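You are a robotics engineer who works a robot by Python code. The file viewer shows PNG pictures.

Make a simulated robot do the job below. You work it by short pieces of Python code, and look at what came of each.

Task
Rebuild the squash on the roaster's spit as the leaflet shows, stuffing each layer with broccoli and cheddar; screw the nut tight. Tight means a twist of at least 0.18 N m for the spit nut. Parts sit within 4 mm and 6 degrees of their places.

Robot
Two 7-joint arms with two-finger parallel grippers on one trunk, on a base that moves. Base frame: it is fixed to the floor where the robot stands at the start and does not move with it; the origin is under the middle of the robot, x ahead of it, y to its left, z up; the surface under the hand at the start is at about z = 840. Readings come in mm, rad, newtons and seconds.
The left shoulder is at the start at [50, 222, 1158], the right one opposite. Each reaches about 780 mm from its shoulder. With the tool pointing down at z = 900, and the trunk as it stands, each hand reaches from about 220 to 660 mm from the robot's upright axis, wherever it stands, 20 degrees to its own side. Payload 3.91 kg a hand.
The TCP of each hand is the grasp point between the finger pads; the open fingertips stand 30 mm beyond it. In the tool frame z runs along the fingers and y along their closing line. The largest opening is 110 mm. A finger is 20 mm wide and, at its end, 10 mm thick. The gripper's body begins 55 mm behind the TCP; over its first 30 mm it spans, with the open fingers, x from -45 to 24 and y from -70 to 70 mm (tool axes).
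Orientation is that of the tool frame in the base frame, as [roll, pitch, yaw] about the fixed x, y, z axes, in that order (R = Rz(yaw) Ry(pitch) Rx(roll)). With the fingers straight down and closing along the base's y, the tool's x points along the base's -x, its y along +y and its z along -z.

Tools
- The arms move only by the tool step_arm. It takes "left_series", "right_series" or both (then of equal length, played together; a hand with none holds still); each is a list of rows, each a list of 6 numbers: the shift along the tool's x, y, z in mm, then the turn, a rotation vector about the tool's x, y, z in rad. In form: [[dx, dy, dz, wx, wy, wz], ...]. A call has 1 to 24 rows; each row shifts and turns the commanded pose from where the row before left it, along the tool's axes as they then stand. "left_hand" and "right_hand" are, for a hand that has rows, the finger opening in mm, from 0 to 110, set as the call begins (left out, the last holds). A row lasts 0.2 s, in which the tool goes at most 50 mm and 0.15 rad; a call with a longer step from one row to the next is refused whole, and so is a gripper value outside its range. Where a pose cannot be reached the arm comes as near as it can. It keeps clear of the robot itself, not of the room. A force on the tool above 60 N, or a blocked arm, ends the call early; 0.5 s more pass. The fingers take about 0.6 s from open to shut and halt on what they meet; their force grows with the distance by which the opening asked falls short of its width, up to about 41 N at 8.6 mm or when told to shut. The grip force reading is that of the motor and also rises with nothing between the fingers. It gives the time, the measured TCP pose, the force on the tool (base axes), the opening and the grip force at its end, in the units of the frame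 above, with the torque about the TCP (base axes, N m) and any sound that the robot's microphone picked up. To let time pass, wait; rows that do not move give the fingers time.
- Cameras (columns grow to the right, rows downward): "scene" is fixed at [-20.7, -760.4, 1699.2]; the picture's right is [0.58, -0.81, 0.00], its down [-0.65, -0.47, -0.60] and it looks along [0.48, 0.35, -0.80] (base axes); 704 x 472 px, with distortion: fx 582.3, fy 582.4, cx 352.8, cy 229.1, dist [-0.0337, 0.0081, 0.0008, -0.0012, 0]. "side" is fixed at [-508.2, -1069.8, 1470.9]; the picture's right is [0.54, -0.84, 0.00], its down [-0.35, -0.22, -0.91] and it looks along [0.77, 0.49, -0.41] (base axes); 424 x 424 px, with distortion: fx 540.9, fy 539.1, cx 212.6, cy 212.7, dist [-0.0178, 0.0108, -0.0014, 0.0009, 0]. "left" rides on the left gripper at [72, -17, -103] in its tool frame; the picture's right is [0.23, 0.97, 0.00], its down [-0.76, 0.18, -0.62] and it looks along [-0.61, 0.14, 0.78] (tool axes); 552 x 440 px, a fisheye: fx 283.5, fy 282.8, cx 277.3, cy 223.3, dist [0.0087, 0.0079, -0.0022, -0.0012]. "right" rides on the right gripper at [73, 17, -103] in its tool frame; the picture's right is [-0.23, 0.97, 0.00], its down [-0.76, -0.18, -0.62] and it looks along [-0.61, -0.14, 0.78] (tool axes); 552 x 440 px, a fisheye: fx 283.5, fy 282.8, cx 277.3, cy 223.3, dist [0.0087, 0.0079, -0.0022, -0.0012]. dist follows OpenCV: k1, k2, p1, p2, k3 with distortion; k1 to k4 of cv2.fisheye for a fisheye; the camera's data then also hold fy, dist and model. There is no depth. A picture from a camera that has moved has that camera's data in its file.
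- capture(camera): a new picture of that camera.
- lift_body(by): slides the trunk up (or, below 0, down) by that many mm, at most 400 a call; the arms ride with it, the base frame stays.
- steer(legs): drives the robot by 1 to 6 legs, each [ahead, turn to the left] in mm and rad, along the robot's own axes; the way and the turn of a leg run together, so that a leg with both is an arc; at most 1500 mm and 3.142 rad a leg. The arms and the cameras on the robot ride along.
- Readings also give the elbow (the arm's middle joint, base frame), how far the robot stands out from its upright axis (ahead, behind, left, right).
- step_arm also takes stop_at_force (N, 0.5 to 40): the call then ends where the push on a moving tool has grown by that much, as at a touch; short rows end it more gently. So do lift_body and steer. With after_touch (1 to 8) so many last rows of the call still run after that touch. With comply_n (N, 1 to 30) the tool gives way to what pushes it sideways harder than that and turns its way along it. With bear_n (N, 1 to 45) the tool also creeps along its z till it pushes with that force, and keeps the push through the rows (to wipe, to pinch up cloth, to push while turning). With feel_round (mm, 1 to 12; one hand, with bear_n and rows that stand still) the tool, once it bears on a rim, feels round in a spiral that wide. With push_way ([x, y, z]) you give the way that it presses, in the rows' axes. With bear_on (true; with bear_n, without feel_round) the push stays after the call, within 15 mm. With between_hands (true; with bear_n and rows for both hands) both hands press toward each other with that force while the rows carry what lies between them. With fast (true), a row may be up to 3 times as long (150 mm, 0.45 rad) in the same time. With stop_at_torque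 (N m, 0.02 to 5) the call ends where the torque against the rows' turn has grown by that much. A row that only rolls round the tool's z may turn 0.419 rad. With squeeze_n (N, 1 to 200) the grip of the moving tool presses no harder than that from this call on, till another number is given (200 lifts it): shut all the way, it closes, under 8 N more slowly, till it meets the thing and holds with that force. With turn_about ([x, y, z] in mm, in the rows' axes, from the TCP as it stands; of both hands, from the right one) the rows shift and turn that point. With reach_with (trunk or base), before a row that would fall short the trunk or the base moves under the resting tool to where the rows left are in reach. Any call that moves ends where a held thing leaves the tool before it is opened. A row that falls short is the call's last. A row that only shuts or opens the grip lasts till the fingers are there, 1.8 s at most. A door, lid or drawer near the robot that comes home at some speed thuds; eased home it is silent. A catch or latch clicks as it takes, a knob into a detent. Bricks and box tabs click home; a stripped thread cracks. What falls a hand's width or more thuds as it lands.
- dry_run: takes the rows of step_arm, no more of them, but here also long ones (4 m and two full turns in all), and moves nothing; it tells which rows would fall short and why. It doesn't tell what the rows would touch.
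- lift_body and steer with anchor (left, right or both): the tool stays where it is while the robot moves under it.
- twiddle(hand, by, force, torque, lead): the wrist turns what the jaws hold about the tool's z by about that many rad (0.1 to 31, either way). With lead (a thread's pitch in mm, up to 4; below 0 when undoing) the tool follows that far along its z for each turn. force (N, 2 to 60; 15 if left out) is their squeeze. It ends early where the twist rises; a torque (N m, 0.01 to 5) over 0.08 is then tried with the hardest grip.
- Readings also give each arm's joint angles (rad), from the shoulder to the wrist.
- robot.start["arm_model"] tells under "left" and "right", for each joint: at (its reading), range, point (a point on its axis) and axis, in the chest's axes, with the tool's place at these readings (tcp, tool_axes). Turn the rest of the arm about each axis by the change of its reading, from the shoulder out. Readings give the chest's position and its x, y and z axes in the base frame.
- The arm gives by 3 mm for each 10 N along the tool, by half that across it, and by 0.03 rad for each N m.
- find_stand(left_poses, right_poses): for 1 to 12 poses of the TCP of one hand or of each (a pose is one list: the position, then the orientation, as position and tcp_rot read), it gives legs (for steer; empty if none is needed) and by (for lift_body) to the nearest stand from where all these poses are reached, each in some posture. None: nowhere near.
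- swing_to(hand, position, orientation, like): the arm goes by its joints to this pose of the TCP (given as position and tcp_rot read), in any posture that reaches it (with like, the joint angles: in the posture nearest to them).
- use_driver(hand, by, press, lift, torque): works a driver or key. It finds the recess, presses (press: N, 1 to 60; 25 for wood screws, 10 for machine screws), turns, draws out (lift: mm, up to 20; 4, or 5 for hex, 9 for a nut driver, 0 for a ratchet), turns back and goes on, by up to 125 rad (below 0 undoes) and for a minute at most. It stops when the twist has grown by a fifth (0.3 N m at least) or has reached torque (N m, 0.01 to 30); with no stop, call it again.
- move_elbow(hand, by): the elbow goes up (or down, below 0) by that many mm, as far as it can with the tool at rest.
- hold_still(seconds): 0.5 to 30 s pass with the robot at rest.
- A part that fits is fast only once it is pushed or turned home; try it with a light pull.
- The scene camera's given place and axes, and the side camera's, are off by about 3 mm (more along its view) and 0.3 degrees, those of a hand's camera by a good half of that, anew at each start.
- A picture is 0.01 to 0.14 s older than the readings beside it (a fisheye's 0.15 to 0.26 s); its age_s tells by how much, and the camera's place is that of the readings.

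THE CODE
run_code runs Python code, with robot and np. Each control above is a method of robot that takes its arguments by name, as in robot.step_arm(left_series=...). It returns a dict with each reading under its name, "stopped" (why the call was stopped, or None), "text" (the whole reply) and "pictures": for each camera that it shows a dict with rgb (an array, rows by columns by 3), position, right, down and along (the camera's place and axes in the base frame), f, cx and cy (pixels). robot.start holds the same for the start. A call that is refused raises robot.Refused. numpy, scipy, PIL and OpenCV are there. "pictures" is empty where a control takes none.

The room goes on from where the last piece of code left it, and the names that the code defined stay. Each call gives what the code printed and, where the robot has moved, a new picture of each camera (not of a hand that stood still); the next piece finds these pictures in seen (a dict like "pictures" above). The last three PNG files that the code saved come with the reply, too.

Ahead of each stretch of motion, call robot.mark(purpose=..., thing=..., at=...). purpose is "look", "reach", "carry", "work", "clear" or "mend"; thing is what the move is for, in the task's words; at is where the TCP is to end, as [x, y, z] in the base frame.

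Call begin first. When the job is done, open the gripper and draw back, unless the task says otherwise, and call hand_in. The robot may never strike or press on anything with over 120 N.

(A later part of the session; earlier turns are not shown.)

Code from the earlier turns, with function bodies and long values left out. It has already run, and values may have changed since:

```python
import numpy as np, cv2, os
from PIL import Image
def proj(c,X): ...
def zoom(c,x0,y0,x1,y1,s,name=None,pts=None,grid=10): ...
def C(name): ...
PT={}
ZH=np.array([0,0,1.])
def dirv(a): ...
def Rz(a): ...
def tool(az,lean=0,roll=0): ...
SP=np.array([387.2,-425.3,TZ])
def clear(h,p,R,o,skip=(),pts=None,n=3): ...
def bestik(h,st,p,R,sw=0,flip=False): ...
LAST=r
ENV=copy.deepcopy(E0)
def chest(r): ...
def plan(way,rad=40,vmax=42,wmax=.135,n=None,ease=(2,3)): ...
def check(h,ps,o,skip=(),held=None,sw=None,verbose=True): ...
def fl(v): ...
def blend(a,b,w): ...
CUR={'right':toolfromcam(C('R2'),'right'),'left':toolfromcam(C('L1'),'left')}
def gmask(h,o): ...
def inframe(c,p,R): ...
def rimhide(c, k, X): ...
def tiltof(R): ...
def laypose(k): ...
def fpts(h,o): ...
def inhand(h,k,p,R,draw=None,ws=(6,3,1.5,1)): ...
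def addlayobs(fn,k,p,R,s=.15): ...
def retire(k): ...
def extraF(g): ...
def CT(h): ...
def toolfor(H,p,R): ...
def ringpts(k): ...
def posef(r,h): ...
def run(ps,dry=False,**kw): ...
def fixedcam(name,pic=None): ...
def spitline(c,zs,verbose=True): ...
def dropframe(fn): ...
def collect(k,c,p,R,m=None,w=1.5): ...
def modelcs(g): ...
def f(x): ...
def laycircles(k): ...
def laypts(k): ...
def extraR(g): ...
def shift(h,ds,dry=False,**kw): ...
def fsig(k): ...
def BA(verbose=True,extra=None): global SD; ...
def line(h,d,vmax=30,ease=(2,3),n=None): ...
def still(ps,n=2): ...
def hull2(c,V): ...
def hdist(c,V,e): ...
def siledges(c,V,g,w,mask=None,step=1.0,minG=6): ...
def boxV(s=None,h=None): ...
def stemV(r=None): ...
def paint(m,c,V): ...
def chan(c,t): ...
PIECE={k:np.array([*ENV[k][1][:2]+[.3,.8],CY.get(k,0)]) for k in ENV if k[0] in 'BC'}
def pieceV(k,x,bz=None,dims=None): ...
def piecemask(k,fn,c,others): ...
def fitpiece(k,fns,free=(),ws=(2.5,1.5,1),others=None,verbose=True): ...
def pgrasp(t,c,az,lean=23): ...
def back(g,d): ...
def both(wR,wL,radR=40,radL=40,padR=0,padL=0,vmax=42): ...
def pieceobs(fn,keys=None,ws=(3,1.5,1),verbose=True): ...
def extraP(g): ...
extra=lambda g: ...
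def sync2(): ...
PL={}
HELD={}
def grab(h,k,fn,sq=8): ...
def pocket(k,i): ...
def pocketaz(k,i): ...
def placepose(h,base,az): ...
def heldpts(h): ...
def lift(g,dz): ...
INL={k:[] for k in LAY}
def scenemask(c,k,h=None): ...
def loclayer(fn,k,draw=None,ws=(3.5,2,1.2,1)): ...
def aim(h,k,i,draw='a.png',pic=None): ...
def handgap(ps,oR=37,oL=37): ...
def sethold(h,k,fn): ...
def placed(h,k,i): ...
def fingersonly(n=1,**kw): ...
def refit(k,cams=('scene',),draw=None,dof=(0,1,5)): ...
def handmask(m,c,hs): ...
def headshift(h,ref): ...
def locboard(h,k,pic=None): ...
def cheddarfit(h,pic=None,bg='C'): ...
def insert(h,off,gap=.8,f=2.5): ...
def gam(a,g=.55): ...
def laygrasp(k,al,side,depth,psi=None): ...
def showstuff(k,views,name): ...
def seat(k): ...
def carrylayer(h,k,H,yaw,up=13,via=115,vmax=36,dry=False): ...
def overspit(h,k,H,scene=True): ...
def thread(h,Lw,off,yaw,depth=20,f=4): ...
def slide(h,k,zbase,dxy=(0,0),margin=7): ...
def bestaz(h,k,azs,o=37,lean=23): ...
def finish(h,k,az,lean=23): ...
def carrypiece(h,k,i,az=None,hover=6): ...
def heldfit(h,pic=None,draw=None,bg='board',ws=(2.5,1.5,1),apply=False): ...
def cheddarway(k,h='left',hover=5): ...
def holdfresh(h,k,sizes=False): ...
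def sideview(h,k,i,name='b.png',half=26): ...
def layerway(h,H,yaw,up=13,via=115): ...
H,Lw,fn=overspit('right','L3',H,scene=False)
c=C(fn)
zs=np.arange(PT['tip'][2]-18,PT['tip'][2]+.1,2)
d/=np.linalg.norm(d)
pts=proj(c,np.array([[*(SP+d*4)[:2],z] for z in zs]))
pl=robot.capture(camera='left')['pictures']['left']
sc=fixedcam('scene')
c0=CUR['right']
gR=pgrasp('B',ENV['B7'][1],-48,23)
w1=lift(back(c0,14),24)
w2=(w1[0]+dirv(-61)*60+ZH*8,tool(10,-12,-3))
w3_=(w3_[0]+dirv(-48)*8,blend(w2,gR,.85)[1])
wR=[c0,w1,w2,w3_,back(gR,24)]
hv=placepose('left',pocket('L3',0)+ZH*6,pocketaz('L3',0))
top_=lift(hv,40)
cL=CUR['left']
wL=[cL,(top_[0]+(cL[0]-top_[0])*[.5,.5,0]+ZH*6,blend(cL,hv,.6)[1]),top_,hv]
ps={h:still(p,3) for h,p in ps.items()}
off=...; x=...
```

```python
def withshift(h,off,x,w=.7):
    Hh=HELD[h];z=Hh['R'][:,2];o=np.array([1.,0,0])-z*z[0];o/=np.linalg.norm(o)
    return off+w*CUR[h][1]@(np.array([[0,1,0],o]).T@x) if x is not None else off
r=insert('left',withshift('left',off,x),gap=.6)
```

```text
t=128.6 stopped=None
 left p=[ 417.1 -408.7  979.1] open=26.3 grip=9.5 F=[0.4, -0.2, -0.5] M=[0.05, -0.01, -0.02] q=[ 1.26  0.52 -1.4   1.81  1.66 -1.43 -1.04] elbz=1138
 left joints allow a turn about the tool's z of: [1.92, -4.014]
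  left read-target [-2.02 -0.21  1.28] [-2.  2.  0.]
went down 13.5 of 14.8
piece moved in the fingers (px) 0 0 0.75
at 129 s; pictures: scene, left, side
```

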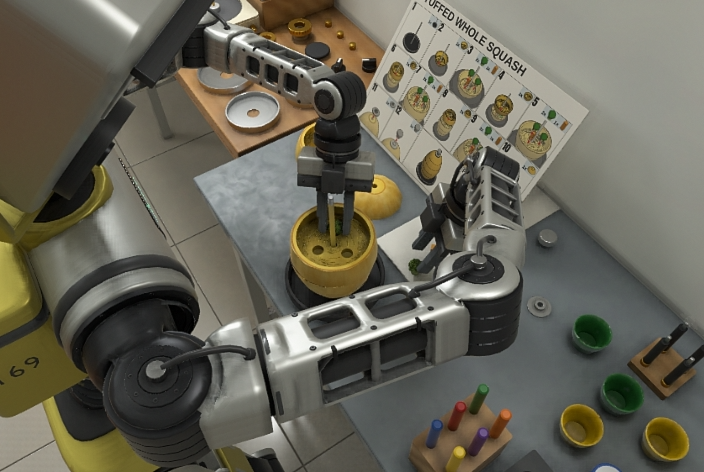

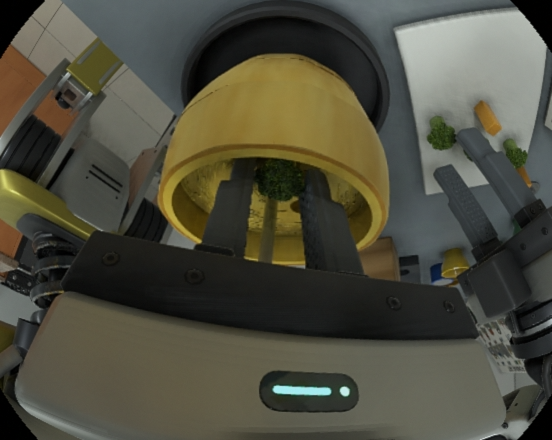

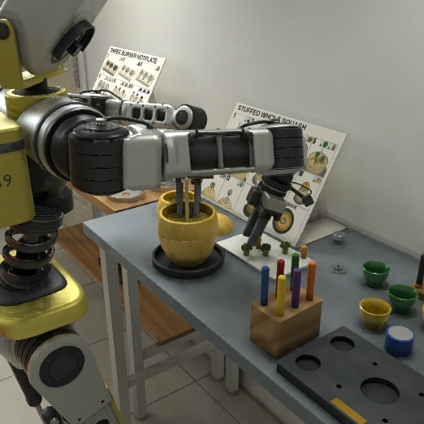

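```python
c0=CUR['left'];gR=pgrasp('B',ENV['B7'][1],-48,23)
w1=lift(back(c0,30),22);w2=(w1[0]+dirv(20)*62+ZH*2,c0[1])
pL=plan([c0,w1,w2],rad=30,vmax=36);ps={'left':still(pL,1),'right':still(plan([CUR['right'],gR],n=4,ease=(1,2)),len(pL)-3)}
check('left',[c0]+ps['left'],35);check('right',ps['right'],35.5,skip=('B7',))
if handgap(ps)>40 and run(ps,dry=True):
    robot.mark(purpose='clear',thing='broccoli in the third layer',at=fl(w2[0]))
    r=fingersonly(2,left_hand=34);placed('left','L3',0)
    robot.mark(purpose='reach',thing='broccoli',at=fl(gR[0]))
    r=run(ps);fnR=locboard('right','B7')
```

```text
left 8 rows; joint margin (0.43, 6, 7) [('f:L3', (3.2, 0)), ('b:spit', (11.0, 0)), ('f:spit', (17.9, 0)), ('f:inB8', (24.3, 0)), ('f:L2', (25.6, 0)), ('f:inB4', (35.6, 0))]
right 7 rows; joint margin (0.62, 3, 3) [('f:C3', (14.9, 1)), ('f:B6', (21.0, 0)), ('f:table', (22.3, 3)), ('f:roaster', (37.7, 3)), ('b:B6', (54.4, 3)), ('b:C3', (55.1, 3))]
hand gap (77, 0)
t=129.4 None {'left': (34.8, 0.0, [-0.4, -1.2, -0.3])}
t=131.1 stopped=None
 left p=[ 487.2 -382.  1031.8] open=34.8 grip=0.1 F=[0.0, 1.1, 0.4] M=[0.03, -0.01, 0.02] q=[ 1.35  0.58 -1.3   1.64  1.78 -1.59 -1.22] elbz=1164
 right p=[ 481.1 -536.2  893.8] open=35.4 grip=0.1 F=[0.8, -0.2, -0.5] M=[0.05, 0.03, 0.0] q=[ 1.47  0.26 -1.94  1.08 -1.07  1.31  1.16] elbz=1180
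 left joints allow a turn about the tool's z of: [1.745, -4.712]
 right joints allow a turn about the tool's z of: [1.92, -4.189]
  left read-target [ 0.3  -0.29  1.88] [-2.  3.  2.]
  right read-target [0.16 0.58 0.31] [-4.  2. -2.]
Rf53 [('cap', [-0.0, -0.0])]
Rf53 [('B6', [-0.0, -0.0]), ('B7', [-0.2, 0.3]), ('C3', [0.1, -0.0])]
Rf53 dp [ 0.39 -0.13 -0.06] cmd err [ 0.63 -0.52  0.08]
B7 in tool [ 1.82  0.24 24.44]
at 131 s; pictures: scene, right, left, side
```

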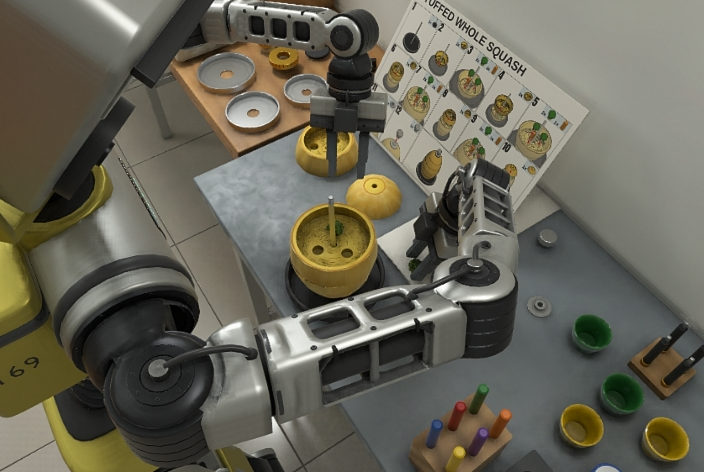

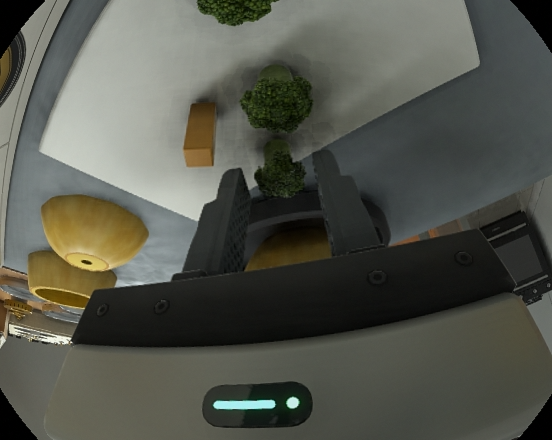

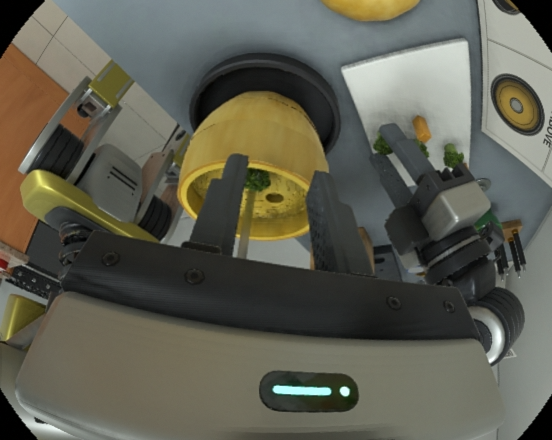

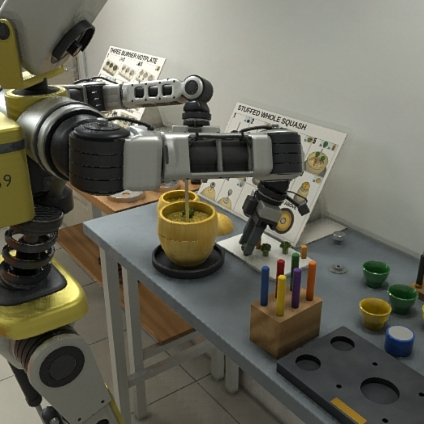

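```python
r=fingersonly(2,right_hand=0,squeeze_n=8)
fnR=holdfresh('right','B7')
PL['L3']=refit('L3',('scene','side'));ENV['L3']=('L3',PL['L3'][0])
wR,hv=carrypiece('right','L3',2)
gC=pgrasp('C',ENV['C3'][1],PIECE['C3'][2],23);cL=CUR['left']
wL=[cL,(np.array([565,-470,1000.]),blend(cL,gC,.6)[1]),lift(back(gC,55),8),back(gC,24)]
ps=both(wR,wL,[30,30,22],[50,25],padL=4);ps={h:still(p,3) for h,p in ps.items()};print(len(ps['right']),[w[0] for w in wR])
check('right',ps['right'],27,held=heldpts('right'));check('left',ps['left'],26,skip=('C3',));handgap(ps);run(ps,dry=True)
```

```text
t=132.5 None {'right': (25.1, 6.4, [0.5, 0.3, -0.3])}
Rf54 [('B6', [-0.1, -0.0])]
dp [ 0.39 -0.   -0.05] sd [0.25 0.29 0.3 ] moved [0.12 0.09 0.16]
held B7 shift y, outward [-0.29 -0.17] n 34 med 0.11
[ 9.85 -0.36 44.02]
fit L3 n [92, 40, 40, 88] med 0.1 inl 0.9
layer moved [ 0.01 -0.02  0.  ] yaw 28.3
15 [array([ 481.48, -537.23,  893.94]), array([ 481.48, -537.23, 1003.7 ]), array([ 439.49, -502.56, 1039.7 ]), array([ 388.16, -460.19, 1033.7 ]), array([ 388.16, -460.19,  993.7 ])]
right 15 rows; joint margin (0.51, 7, 10) [('h:L3', (5.7, 11)), ('h:spit', (9.1, 10)), ('b:spit', (10.3, 11)), ('f:L3', (14.4, 11)), ('f:spit', (14.5, 10)), ('f:inB2', (18.8, 11))]
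left 15 rows; joint margin (0.28, 2, 11) [('f:B6', (24.7, 11)), ('f:B3', (36.7, 11)), ('f:L3', (41.9, 4)), ('f:table', (46.1, 11)), ('b:leaflet', (46.9, 11)), ('f:leaflet', (66.2, 11))]
hand gap (37, 5)
at 133 s; pictures: scene, right, side, b.png
```

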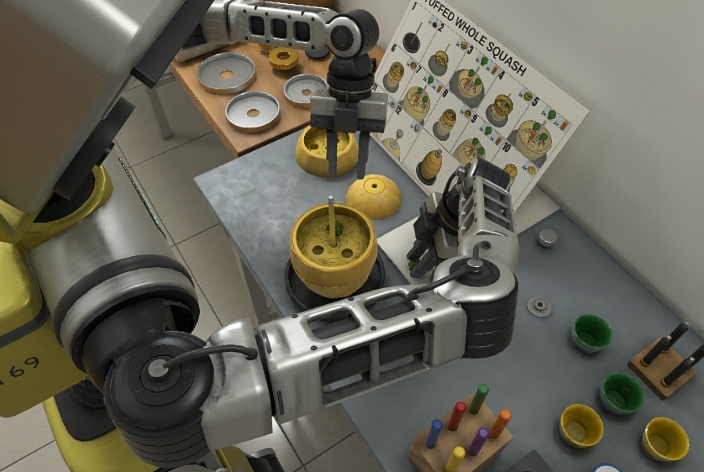

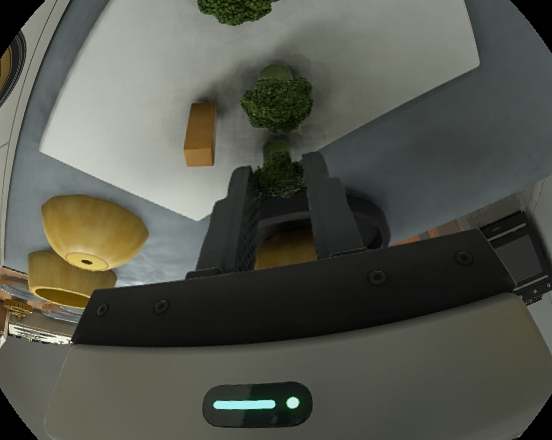

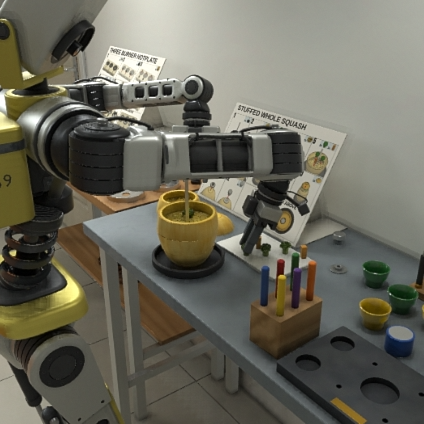

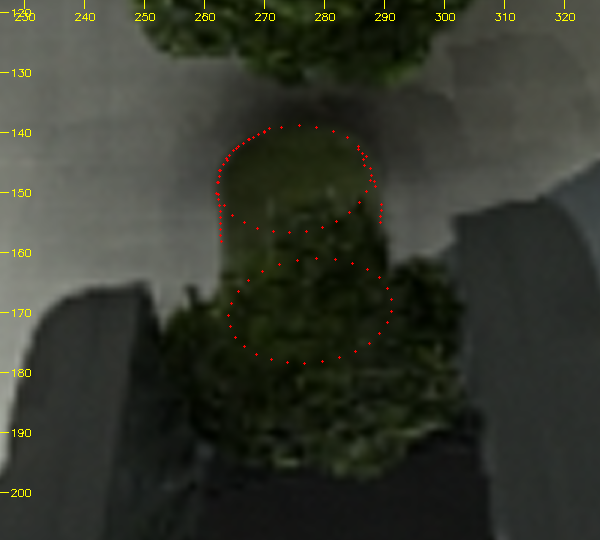

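```python
ps=both(wR,wL,[30,30,22],[50,25],padL=6);ps={h:still(p,3) for h,p in ps.items()};print(len(ps['right']))
check('right',ps['right'][:9],27,held=heldpts('right'));check('left',ps['left'],26,skip=('C3',))
if handgap(ps)>45 and run(ps,dry=True):
    robot.mark(purpose='carry',thing='broccoli into the third layer (left hand goes for the cheddar)',at=fl(lift(hv,-15)[0]))
    r=run(ps,left_hand=25)
    fnL=locboard('left','C3')
    off,x=aim('right','L3',2)
```

```text
17
right 9 rows; joint margin (0.58, 6, 3) [('f:C3', (18.6, 0)), ('h:B6', (19.8, 0)), ('h:table', (20.4, 0)), ('f:B6', (23.9, 0)), ('h:C3', (23.9, 0)), ('h:L3', (26.5, 8))]
left 17 rows; joint margin (0.28, 2, 13) [('f:B6', (24.7, 13)), ('f:B3', (36.7, 13)), ('f:L3', (41.9, 6)), ('f:table', (46.1, 13)), ('b:leaflet', (46.9, 13)), ('f:leaflet', (66.2, 13))]
hand gap (36, 7)
at 133 s; pictures: none, as the robot has not moved
```

```python
def stagger(wR,wL,radR,radL,padR=0,padL=0,vR=42,vL=42,end=3):
    a=[wR[0]]*padR+plan(wR,radR,vR);b=[wL[0]]*padL+plan(wL,radL,vL);n=max(len(a),len(b))+end
    return {'right':still(a,n-len(a)),'left':still(b,n-len(b))}
ps=stagger(wR,wL,[30,30,22],[50,25],padL=5,vR=38);print(len(ps['right']))
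check('right',ps['right'],27,held=heldpts('right'));check('left',ps['left'],26,skip=('C3',))
if handgap(ps)>45 and run(ps,dry=True):
    robot.mark(purpose='carry',thing='broccoli into the third layer (left hand goes for the cheddar)',at=fl(lift(hv,-15)[0]))
    r=run(ps,left_hand=25)
    fnL=locboard('left','C3')
    off,x=aim('right','L3',2)
```

```text
16
right 16 rows; joint margin (0.51, 7, 10) [('h:L3', (5.7, 11)), ('h:spit', (9.1, 10)), ('b:spit', (10.3, 11)), ('f:L3', (14.4, 11)), ('f:spit', (14.5, 9)), ('f:inB2', (18.8, 11))]
left 16 rows; joint margin (0.28, 2, 12) [('f:B6', (24.7, 12)), ('f:B3', (36.7, 12)), ('f:L3', (41.9, 5)), ('f:table', (46.1, 12)), ('b:leaflet', (46.9, 12)), ('f:leaflet', (66.2, 12))]
hand gap (36, 6)
at 133 s; pictures: none, as the robot has not moved
```

```python
wL=[cL,(np.array([572,-392,1022.]),cL[1]),(np.array([578,-480,985.]),blend(cL,gC,.6)[1]),lift(back(gC,55),8),back(gC,24)]
ps=stagger(wR,wL,[30,30,22],[45,45,25],padL=2,vR=38,vL=32);print(len(ps['right']))
check('right',ps['right'],27,held=heldpts('right'));check('left',ps['left'],26,skip=('C3',))
if handgap(ps)>45 and run(ps,dry=True):
    robot.mark(purpose='carry',thing='broccoli into the third layer (left hand goes for the cheddar)',at=fl(lift(hv,-15)[0]))
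    r=run(ps,left_hand=25)
    fnL=locboard('left','C3')
    off,x=aim('right','L3',2)
```

```text
16
right 16 rows; joint margin (0.51, 7, 10) [('h:L3', (5.7, 11)), ('h:spit', (9.1, 10)), ('b:spit', (10.3, 11)), ('f:L3', (14.4, 11)), ('f:spit', (14.5, 9)), ('f:inB2', (18.8, 11))]
left 16 rows; joint margin (0.28, 2, 12) [('f:B6', (24.7, 12)), ('f:B3', (36.7, 12)), ('f:L3', (43.4, 0)), ('f:table', (46.1, 12)), ('b:leaflet', (46.9, 12)), ('f:leaflet', (66.2, 12))]
hand gap (64, 3)
t=135.8 stopped=None
 right p=[ 385.6 -460.5  992.4] open=25.1 grip=6.0 F=[1.0, 0.2, 0.1] M=[-0.03, -0.01, 0.0] q=[ 1.84  0.53 -2.05  1.98 -1.22  0.84  2.46] elbz=1283
 left p=[ 533.8 -533.5  917.4] open=25.3 grip=0.1 F=[0.4, 0.5, -0.1] M=[-0.03, 0.05, 0.01] q=[ 1.28 -0.12 -1.38  0.53  1.63 -1.49 -1.71] elbz=1137
 left_mean force: [0.13, -0.07, -0.2]
 right_mean force: [0.27, 0.14, -0.28]
 left joints allow a turn about the tool's z of: [1.222, -4.712]
 right joints allow a turn about the tool's z of: [1.047, -5.411]
  right read-target [-2.99 -0.29 -1.2 ] [ 0. -3.  2.]
  left read-target [-1.62 -0.95  0.05] [ 5. -1. -1.]
Lf55 []
Lf55 [('B3', [-0.2, 0.2]), ('B6', [-0.0, 0.1]), ('C3', [0.2, -0.0])]
Lf55 dp [-0.18  0.15 -0.37] cmd err [-1.08 -0.4   0.19]
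C3 in tool [ 3.14  0.23 46.47]
few edges
loc L3 [129, 12] med 0.1 inl 0.96 dp [-0.46 -1.13 -0.46] [-3.5 -0.2  1.3] marks 0
piece base - pocket mouth [-1.9  -0.71  4.74] tilt (array([-0.14, -0.2 ]), -43.4) cmd err [ 0.99 -0.57 -0.09]
at 136 s; pictures: scene, right, left, side, a.png
```

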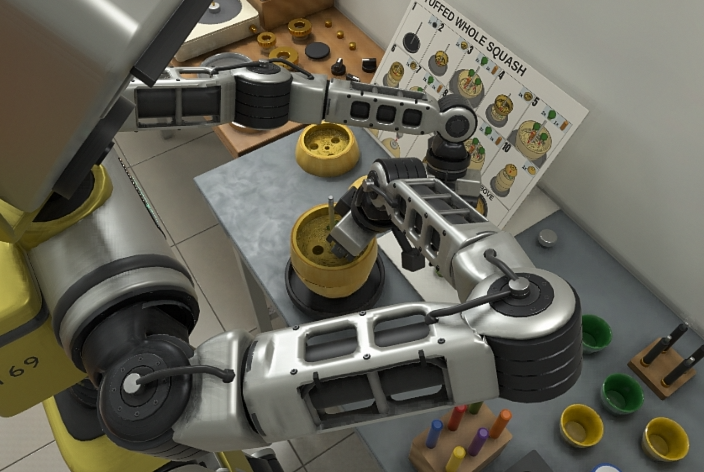

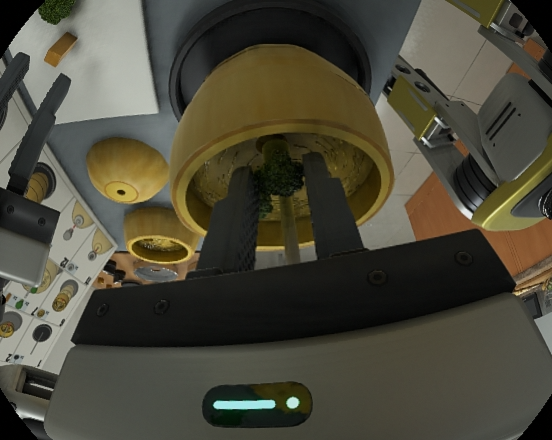

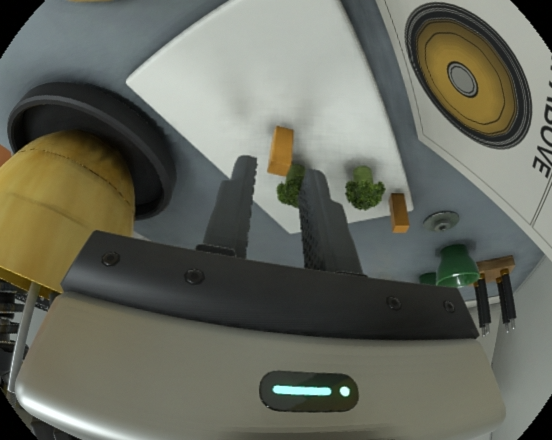

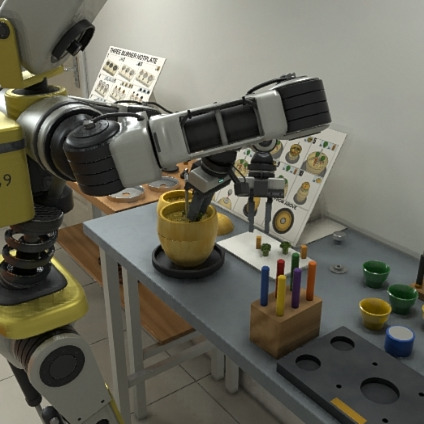

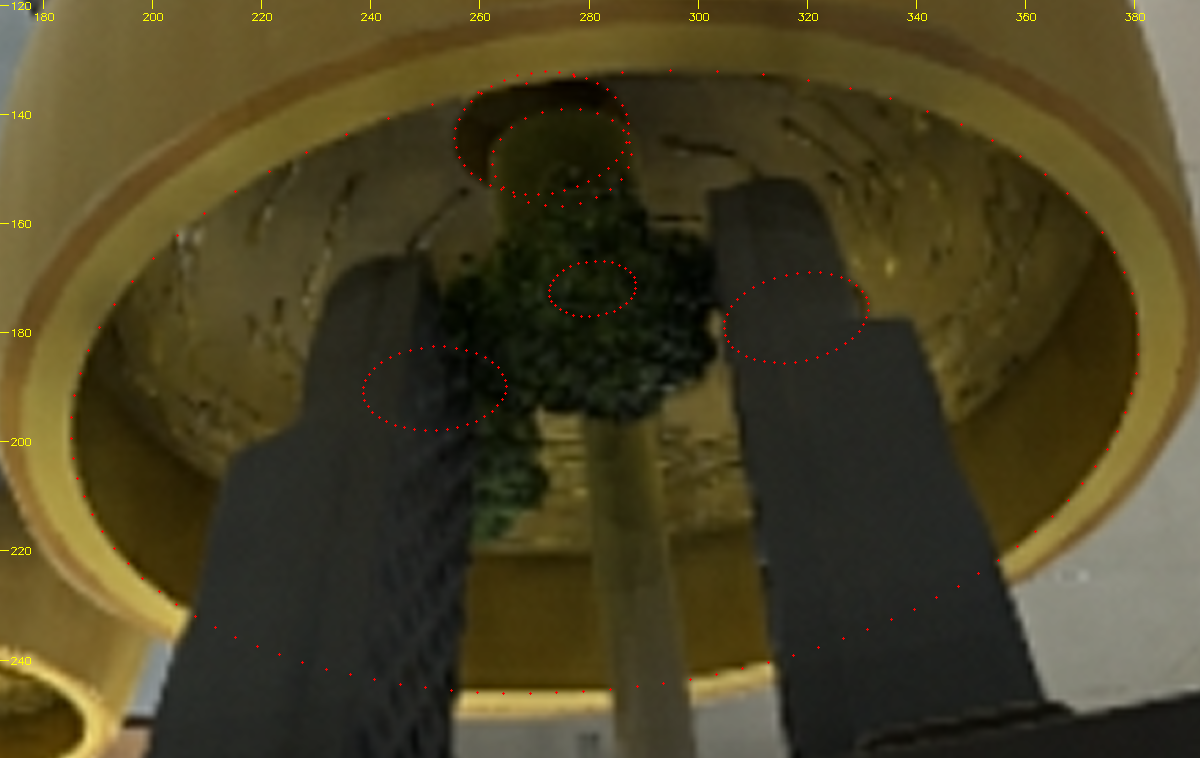

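```python
r=insert('right',off,gap=.6)
```

```text
t=137.2 stopped=None
 right p=[ 387.3 -460.5  980.8] open=25.1 grip=6.6 F=[-0.3, 0.3, -0.9] M=[0.02, -0.01, -0.02] q=[ 1.83  0.51 -2.08  1.96 -1.22  0.8   2.45] elbz=1276
 right joints allow a turn about the tool's z of: [1.047, -5.411]
  right read-target [-1.2  -0.13  2.37] [0. 0. 0.]
went down 11.5 of 13.9
piece moved in the fingers (px) 0 0 0.82
at 137 s; pictures: scene, right, side
```

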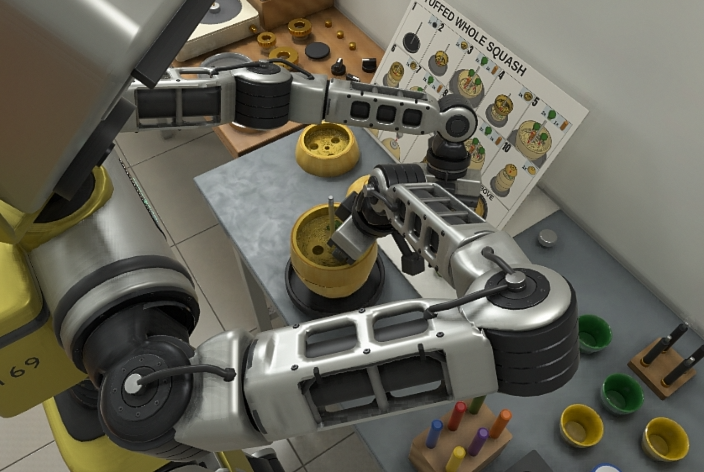

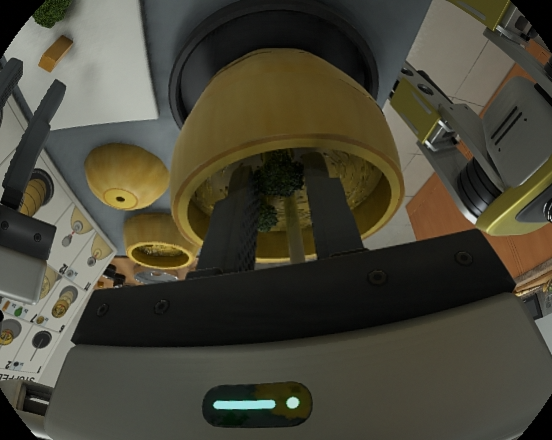

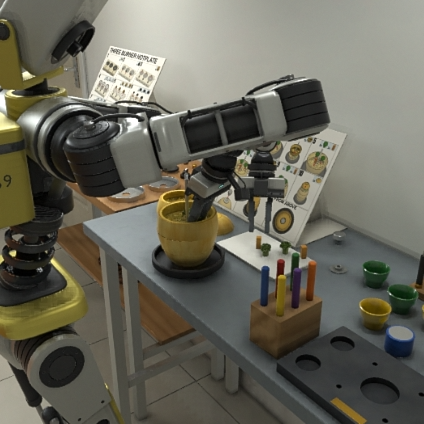

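```python
c0=CUR['right'];gC=pgrasp('C',ENV['C3'][1],PIECE['C3'][2],23)
w1=lift(back(c0,30),22);w2=(w1[0]+dirv(-85)*70+ZH*2,tool(-80,16))
pR=plan([c0,w1,w2],rad=30,vmax=36);ps={'right':still(pR,1),'left':still(plan([CUR['left'],gC],n=4,ease=(1,2)),len(pR)-3)}
check('right',[c0]+ps['right'],34);check('left',ps['left'],25.5,skip=('C3',))
if handgap(ps)>40 and run(ps,dry=True):
    robot.mark(purpose='clear',thing='broccoli in the third layer',at=fl(w2[0]))
    r=fingersonly(2,right_hand=33.5);placed('right','L3',2)
    robot.mark(purpose='reach',thing='cheddar',at=fl(gC[0]))
    r=run(ps);fnL=locboard('left','C3');print(PIECE['C3'])
```

```text
right 8 rows; joint margin (0.48, 3, 0) [('f:L3', (4.5, 0)), ('b:spit', (10.6, 0)), ('f:inB2', (13.9, 0)), ('f:spit', (17.7, 0)), ('f:inB4', (26.7, 0)), ('f:L2', (27.0, 0))]
left 7 rows; joint margin (0.25, 2, 6) [('f:B6', (5.9, 3)), ('f:table', (24.0, 3)), ('f:B3', (28.2, 3)), ('b:leaflet', (41.7, 3)), ('b:L3', (56.0, 3)), ('f:leaflet', (61.5, 3))]
hand gap (68, 0)
t=138.0 None {'right': (33.8, 0.0, [-0.4, -0.8, -0.2])}
t=139.6 stopped=None
 right p=[ 394.4 -540.9 1031.6] open=33.8 grip=0.1 F=[0.6, -0.3, 0.0] M=[0.03, -0.01, 0.02] q=[ 1.92  0.66 -2.02  1.88 -1.1   1.13  2.07] elbz=1294
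 left p=[ 528.7 -536.   895.4] open=25.3 grip=0.2 F=[1.0, -0.2, 0.0] M=[0.0, 0.0, 0.0] q=[ 1.25 -0.15 -1.38  0.49  1.61 -1.45 -1.74] elbz=1127
 left joints allow a turn about the tool's z of: [1.222, -4.712]
 right joints allow a turn about the tool's z of: [1.222, -5.061]
  right read-target [ 1.29  0.88 -0.86] [ 8.  5. -6.]
  left read-target [1.68 0.75 0.16] [ 5. -1. -1.]
Lf57 []
Lf57 [('B3', [0.0, 0.0]), ('C3', [-0.0, 0.2])]
Lf57 dp [-0.14 -0.53 -0.04] cmd err [ 0.56  1.12 -0.11]
C3 in tool [-0.23  0.81 23.61]
[ 520.16 -540.31   26.26]
at 140 s; pictures: scene, right, left, side
```

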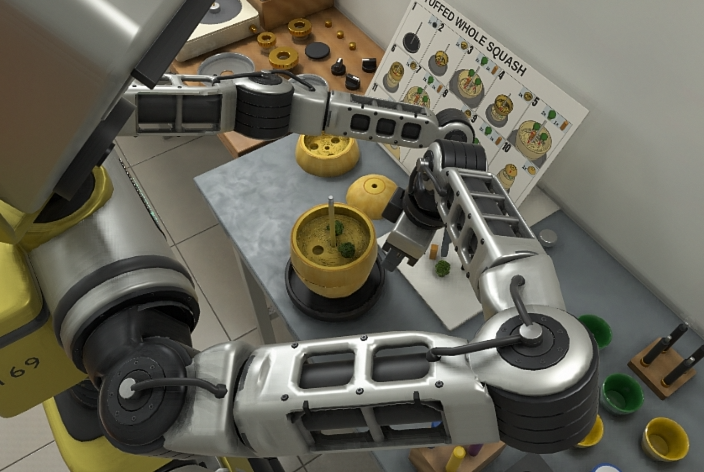

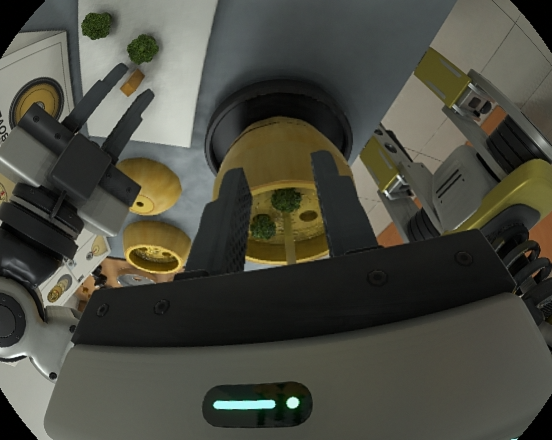

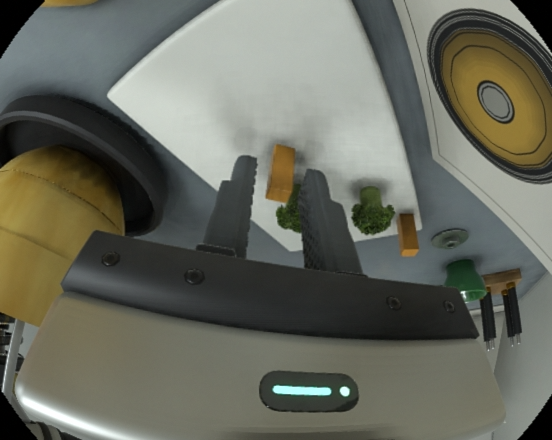

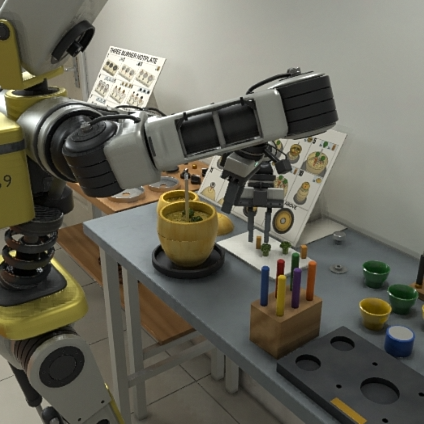

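```python
r=fingersonly(2,left_hand=0,squeeze_n=8)
fnL=holdfresh('left','C3')
PL['L3']=refit('L3',('scene','side'));ENV['L3']=('L3',PL['L3'][0])
showstuff('L3',[fixedcam('scene'),fixedcam('side')],'a.png')
wL,hv=cheddarway('L3')
pL=plan(wL,[35,50,30,18]);check('left',pL,11,held=heldpts('left'));print([w[0] for w in wL])
GP4={'B':dict(hz=21,g=24,xo=4),'C':dict(hz=24,g=23,xo=1.5)}
def vgrasp(k,az,xo=None):
    G=GP4[k[0]];R=tool(az,0);return ENV[k][1]+ZH*G['hz']-R@[G['xo'] if xo is None else xo,0,G['g']],R
E0=dict(ENV);ENV['L4']=('L4',np.array([*SP[:2],968.4]))
for h,k,azs in (('right','B3',[-40,-60,-80]),('right','B6',[-60,-30,0,20]),('left','B6',[30,60,90,120]),('right','C4',[-48,42])):
    for az in azs:
        g=vgrasp(k,az);q,e,mg,j,pts=bestik(h,chest(LAST),*g,sw=-5);print(h,k,az,'m%.2f/j%d e%.0f'%(mg,j,e),q[3].round(2),clear(h,*g,36 if k[0]=='B' else 25,(k,),pts,3))
ENV.clear();ENV.update(E0)
```

```text
t=141.4 None {'left': (11.0, 17.3, [-0.2, 0.4, -0.1])}
Lf58 [('B3', [0.1, 0.1])]
dp [-0.18 -0.4   0.02] sd [0.33 0.29 0.53] moved [-0.17 -0.12  0.19]
held C3 shift y, outward [-0.07 -0.14] n 54 med 0.1
[ 9.19 -0.07 45.88]
fit L3 n [85, 40, 78] med 0.1 inl 0.92
layer moved [-0.04 -0.01  0.  ] yaw 28.1
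left 22 rows; joint margin (0.1, 4, 15) [('h:L3', (4.7, 21)), ('f:spit', (10.8, 20)), ('b:spit', (10.8, 21)), ('h:spit', (14.1, 20)), ('f:B6', (14.6, 0)), ('f:L3', (17.0, 21))]
[array([ 528.06, -535.63,  895.45]), array([ 536.06, -527.63, 1018.3 ]), array([ 474.38, -378.14, 1037.16]), array([ 370.15, -375.76, 1034.16]), array([ 358.94, -406.71, 1031.16]), array([ 358.94, -406.71,  994.16])]
right B3 -40 m0.61/j6 e0 1.1 [(17.7, 'f:C4'), (23.5, 'f:B6'), (24.8, 'f:table')]
right B3 -60 m0.61/j6 e0 1.1 [(20.4, 'f:B6'), (24.8, 'f:table'), (26.7, 'f:C4')]
right B3 -80 m0.61/j6 e0 1.09 [(12.9, 'f:B6'), (24.8, 'f:table'), (24.9, 'f:leaflet')]
right B6 -60 m0.60/j6 e0 1.34 [(24.8, 'f:table'), (28.3, 'f:B3'), (68.3, 'f:leaflet')]
right B6 -30 m0.60/j6 e0 1.35 [(24.8, 'f:table'), (27.8, 'f:B3'), (53.6, 'b:L3')]
right B6 0 m0.60/j6 e0 1.35 [(15.5, 'f:B3'), (24.8, 'f:table'), (48.4, 'b:L3')]
right B6 20 m0.60/j6 e0 1.35 [(8.2, 'f:B3'), (24.8, 'f:table'), (47.6, 'b:L3')]
left B6 30 m0.14/j2 e0 0.69 [(6.8, 'f:B3'), (22.0, 'a:spit'), (24.8, 'f:table')]
left B6 60 m0.13/j2 e0 0.66 [(5.6, 'f:B3'), (21.2, 'a:spit'), (24.8, 'f:table')]
left B6 90 m0.12/j2 e0 0.64 [(8.4, 'f:B3'), (21.1, 'a:spit'), (24.8, 'f:table')]
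left B6 120 m0.12/j2 e0 0.63 [(20.4, 'f:B3'), (21.6, 'a:spit'), (24.8, 'f:table')]
right C4 -48 m0.61/j6 e0 1.01 [(11.0, 'f:B3'), (26.8, 'f:table'), (35.0, 'b:leaflet')]
right C4 42 m0.61/j6 e0 1.01 [(10.7, 'f:B3'), (26.8, 'f:table'), (30.9, 'b:leaflet')]
at 141 s; pictures: scene, left, side, b.png, a.png
```

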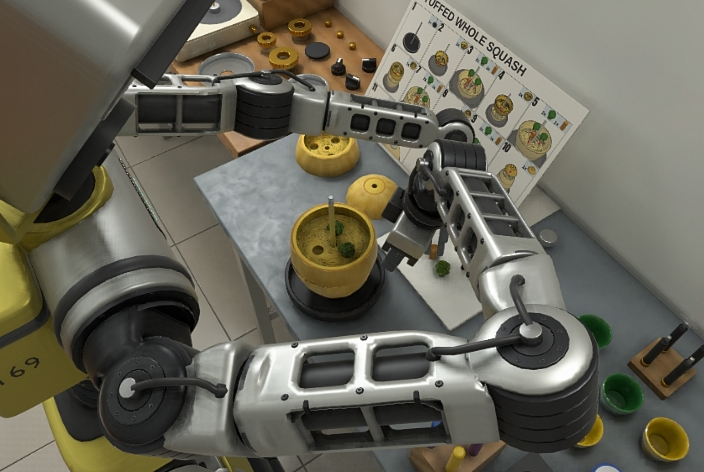

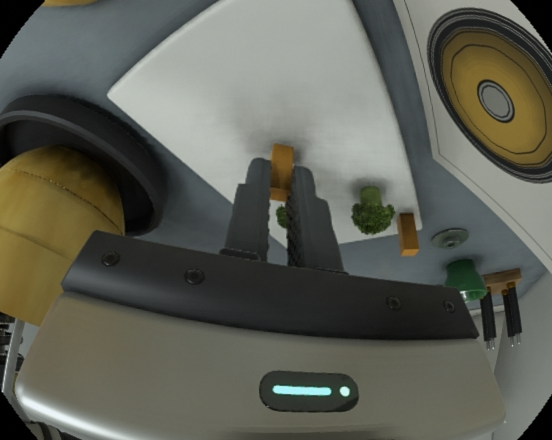

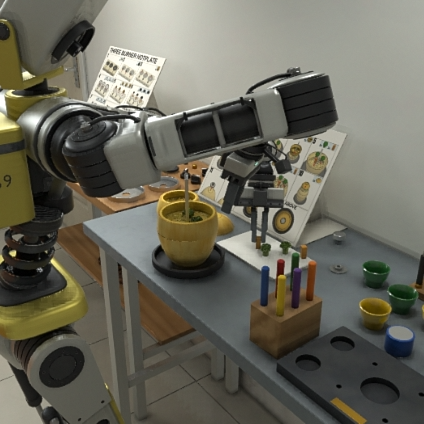

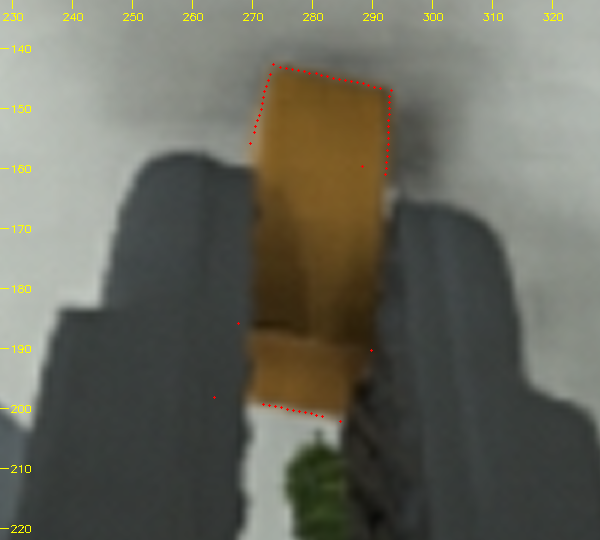

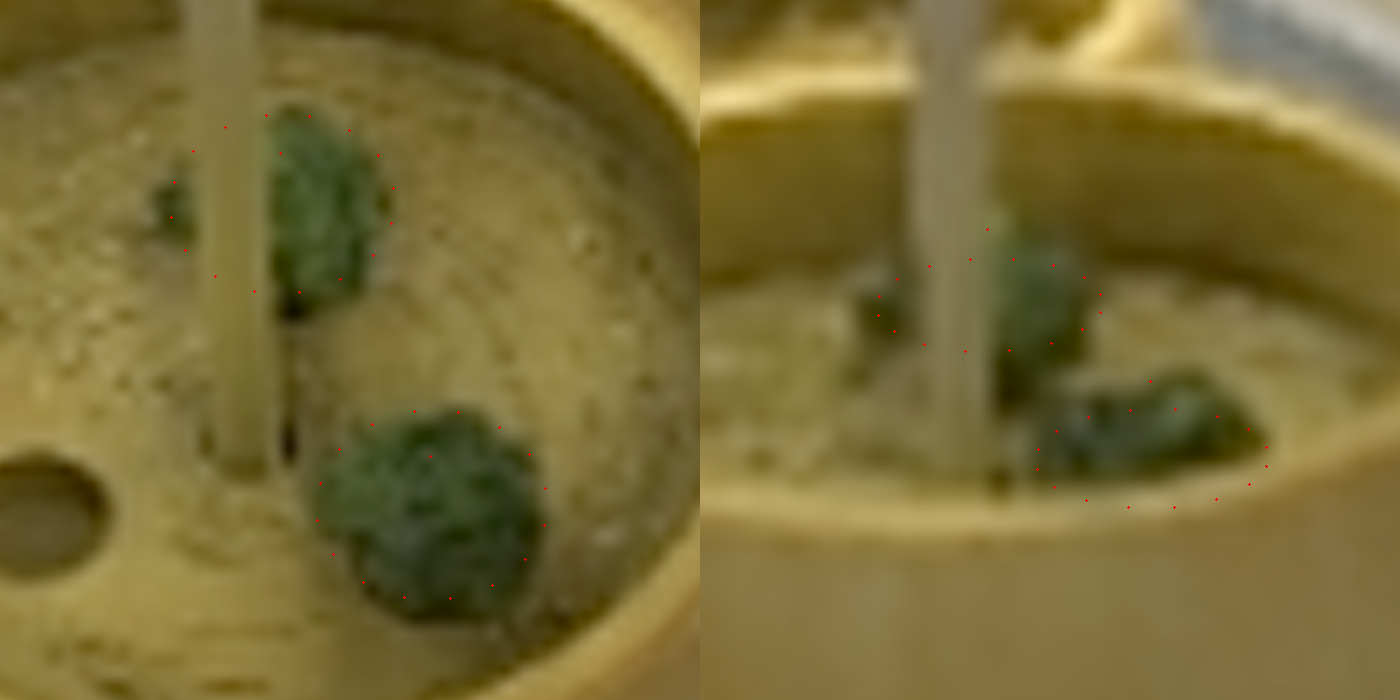

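```python
wL,hv=cheddarway('L3',hover=4.5)
pL=plan(wL,[35,50,30,18]);ps={'left':still(pL,24-len(pL))};print(len(pL))
if handgap({'left':pL,'right':[CUR['right']]*len(pL)})>35 and run(ps,dry=True):
    robot.mark(purpose='carry',thing='cheddar into the third layer',at=fl(lift(hv,-14)[0]))
    r=run(ps)
    off,x=aim('left','L3',1)
    c2,Vw=sideview('left','L3',1,half=18)
```

```text
22
hand gap (55, 3)
t=146.4 stopped=None
 left p=[ 358.9 -407.9  991.6] open=11.0 grip=17.3 F=[0.4, -0.6, -0.5] M=[0.0, 0.03, 0.01] q=[ 1.37  0.31 -1.62  2.29  0.96 -1.69  1.76] elbz=1158
 left_mean force: [-0.09, -0.32, -0.02]
 right_mean force: [0.09, -0.12, -0.36]
 left joints allow a turn about the tool's z of: [5.411, -1.571]
  left read-target [ 0.1  -1.16 -2.01] [-2. -1.  1.]
held C3 shift y, outward [-1.62  0.11] n 9 med 0.31
loc L3 [141, 10] med 0.1 inl 0.98 dp [-0.85 -0.25 -0.63] [-1.  -0.1  1.5] marks 1
piece base - pocket mouth [-0.78 -1.58  2.94] tilt (array([-0.2 ,  0.12]), 148.1) cmd err [-0.98 -1.03 -0.79]
loc L3 [19, 28] med 0.1 inl 0.94 dp [-0.67 -0.72  0.27] [-0.8 -0.  -0.8] marks 4
at 146 s; pictures: scene, left, side, a.png, b.png
```

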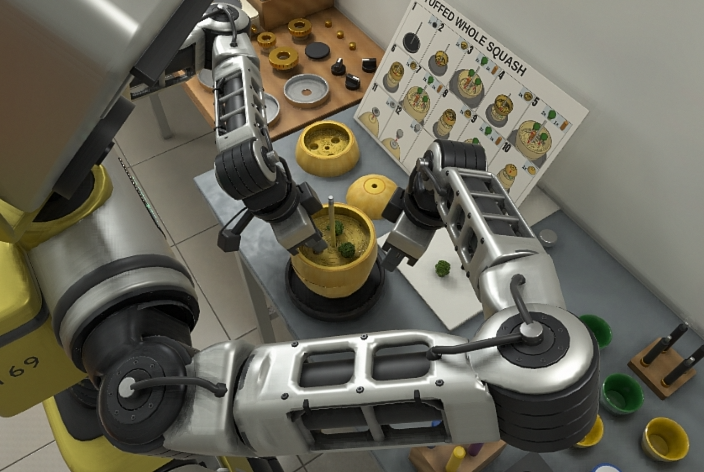

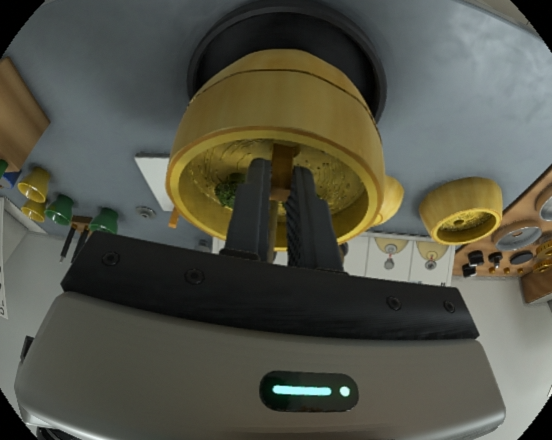

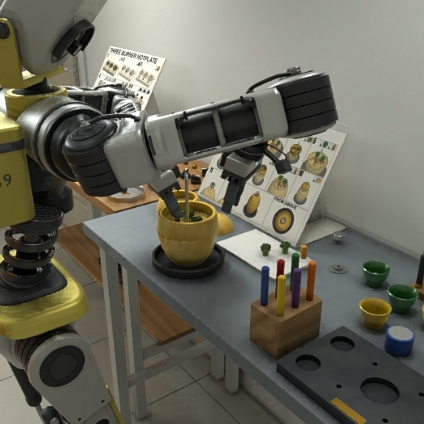

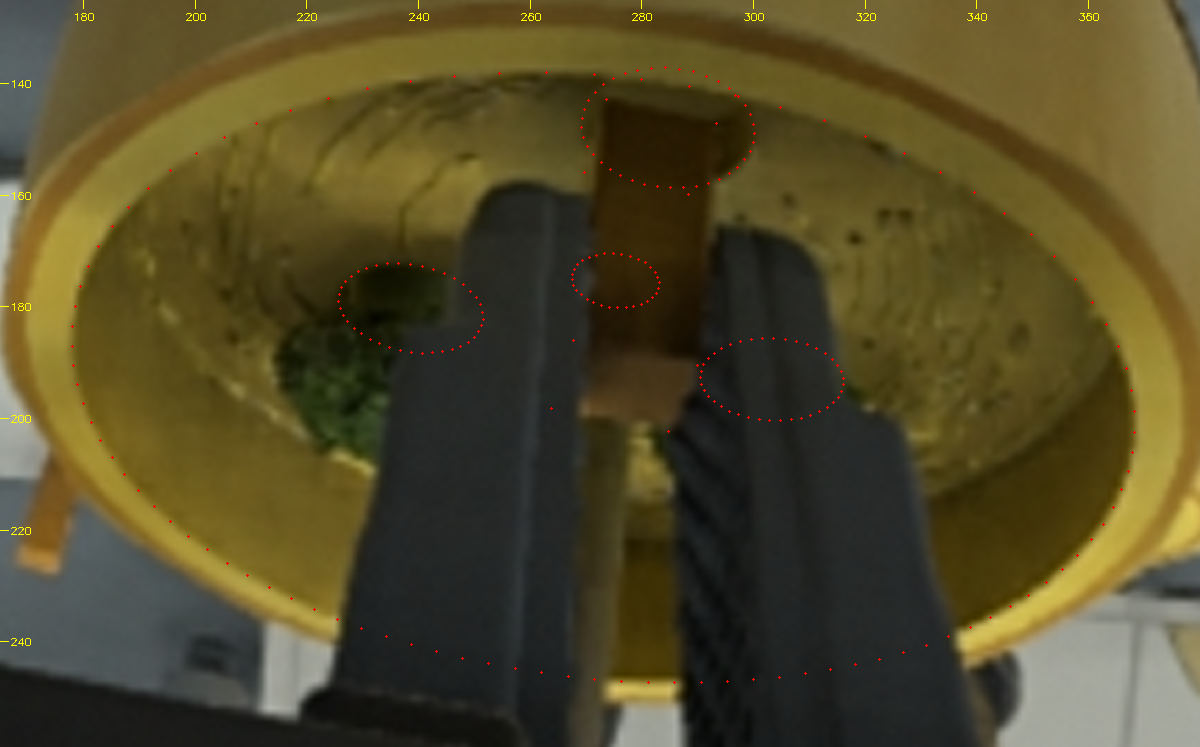

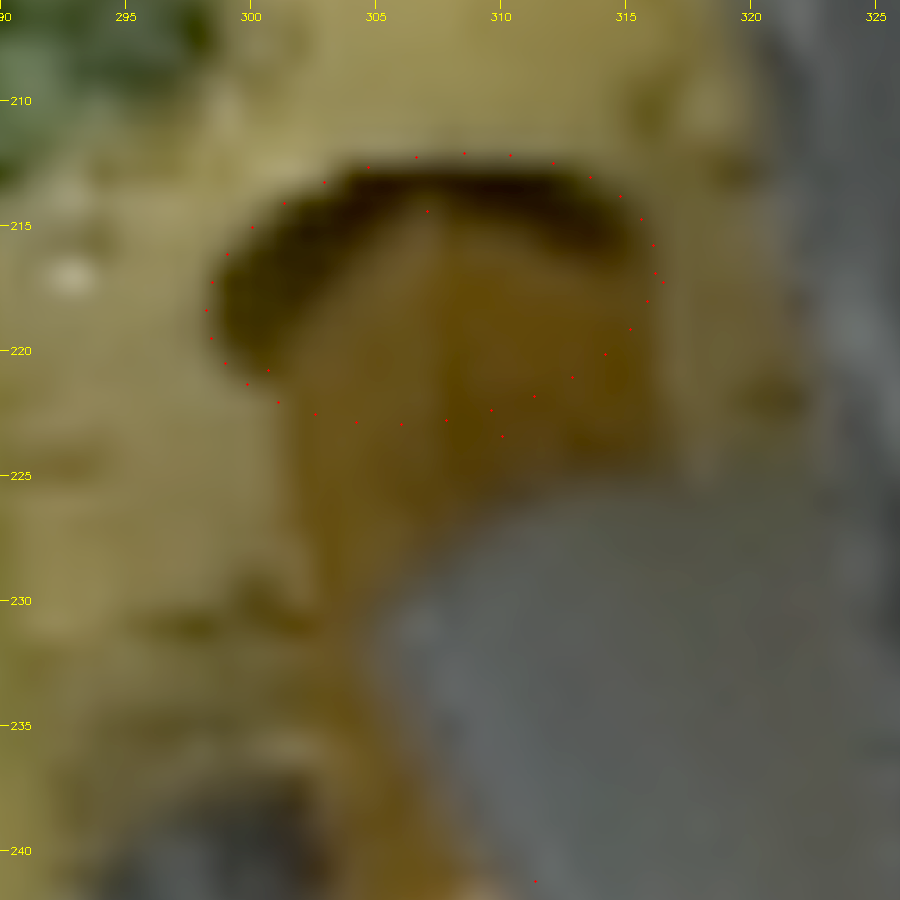

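```python
d=-off*[1,1,0]+np.array([.15,-.2,0])
r=shift('left',[d*.75+[0,0,-.8],d+[0,0,-1.5],d+[0,0,-1.5],d+[0,0,-1.5]])
off,x=aim('left','L3',1)
c2,Vw=sideview('left','L3',1,half=18)
```

```text
t=147.3 stopped=None
 left p=[ 359.8 -407.7  991.8] open=11.0 grip=17.2 F=[-0.4, 0.3, 0.3] M=[0.05, -0.02, -0.01] q=[ 1.37  0.32 -1.63  2.29  0.96 -1.69  1.75] elbz=1163
 left_mean force: [-0.03, -0.05, -0.3]
 right_mean force: [0.09, -0.18, 0.03]
 left joints allow a turn about the tool's z of: [5.411, -1.571]
  left read-target [ 1.01 -0.85  1.28] [-1. -1.  1.]
held C3 shift y, outward [0.11 0.26] n 12 med 0.2
loc L3 [139, 9] med 0.1 inl 0.97 dp [ 0.58 -1.68 -0.54] [-2.3 -0.4  0.7] marks 1
piece base - pocket mouth [0.06 0.51 1.3 ] tilt (array([-0.26,  0.12]), 148.1) cmd err [-0.54  1.05 -0.67]
loc L3 [19, 28] med 0.11 inl 0.96 dp [-0.59 -0.63  0.35] [-0.6  0.1 -1.5] marks 3
at 147 s; pictures: scene, side, a.png, b.png
```

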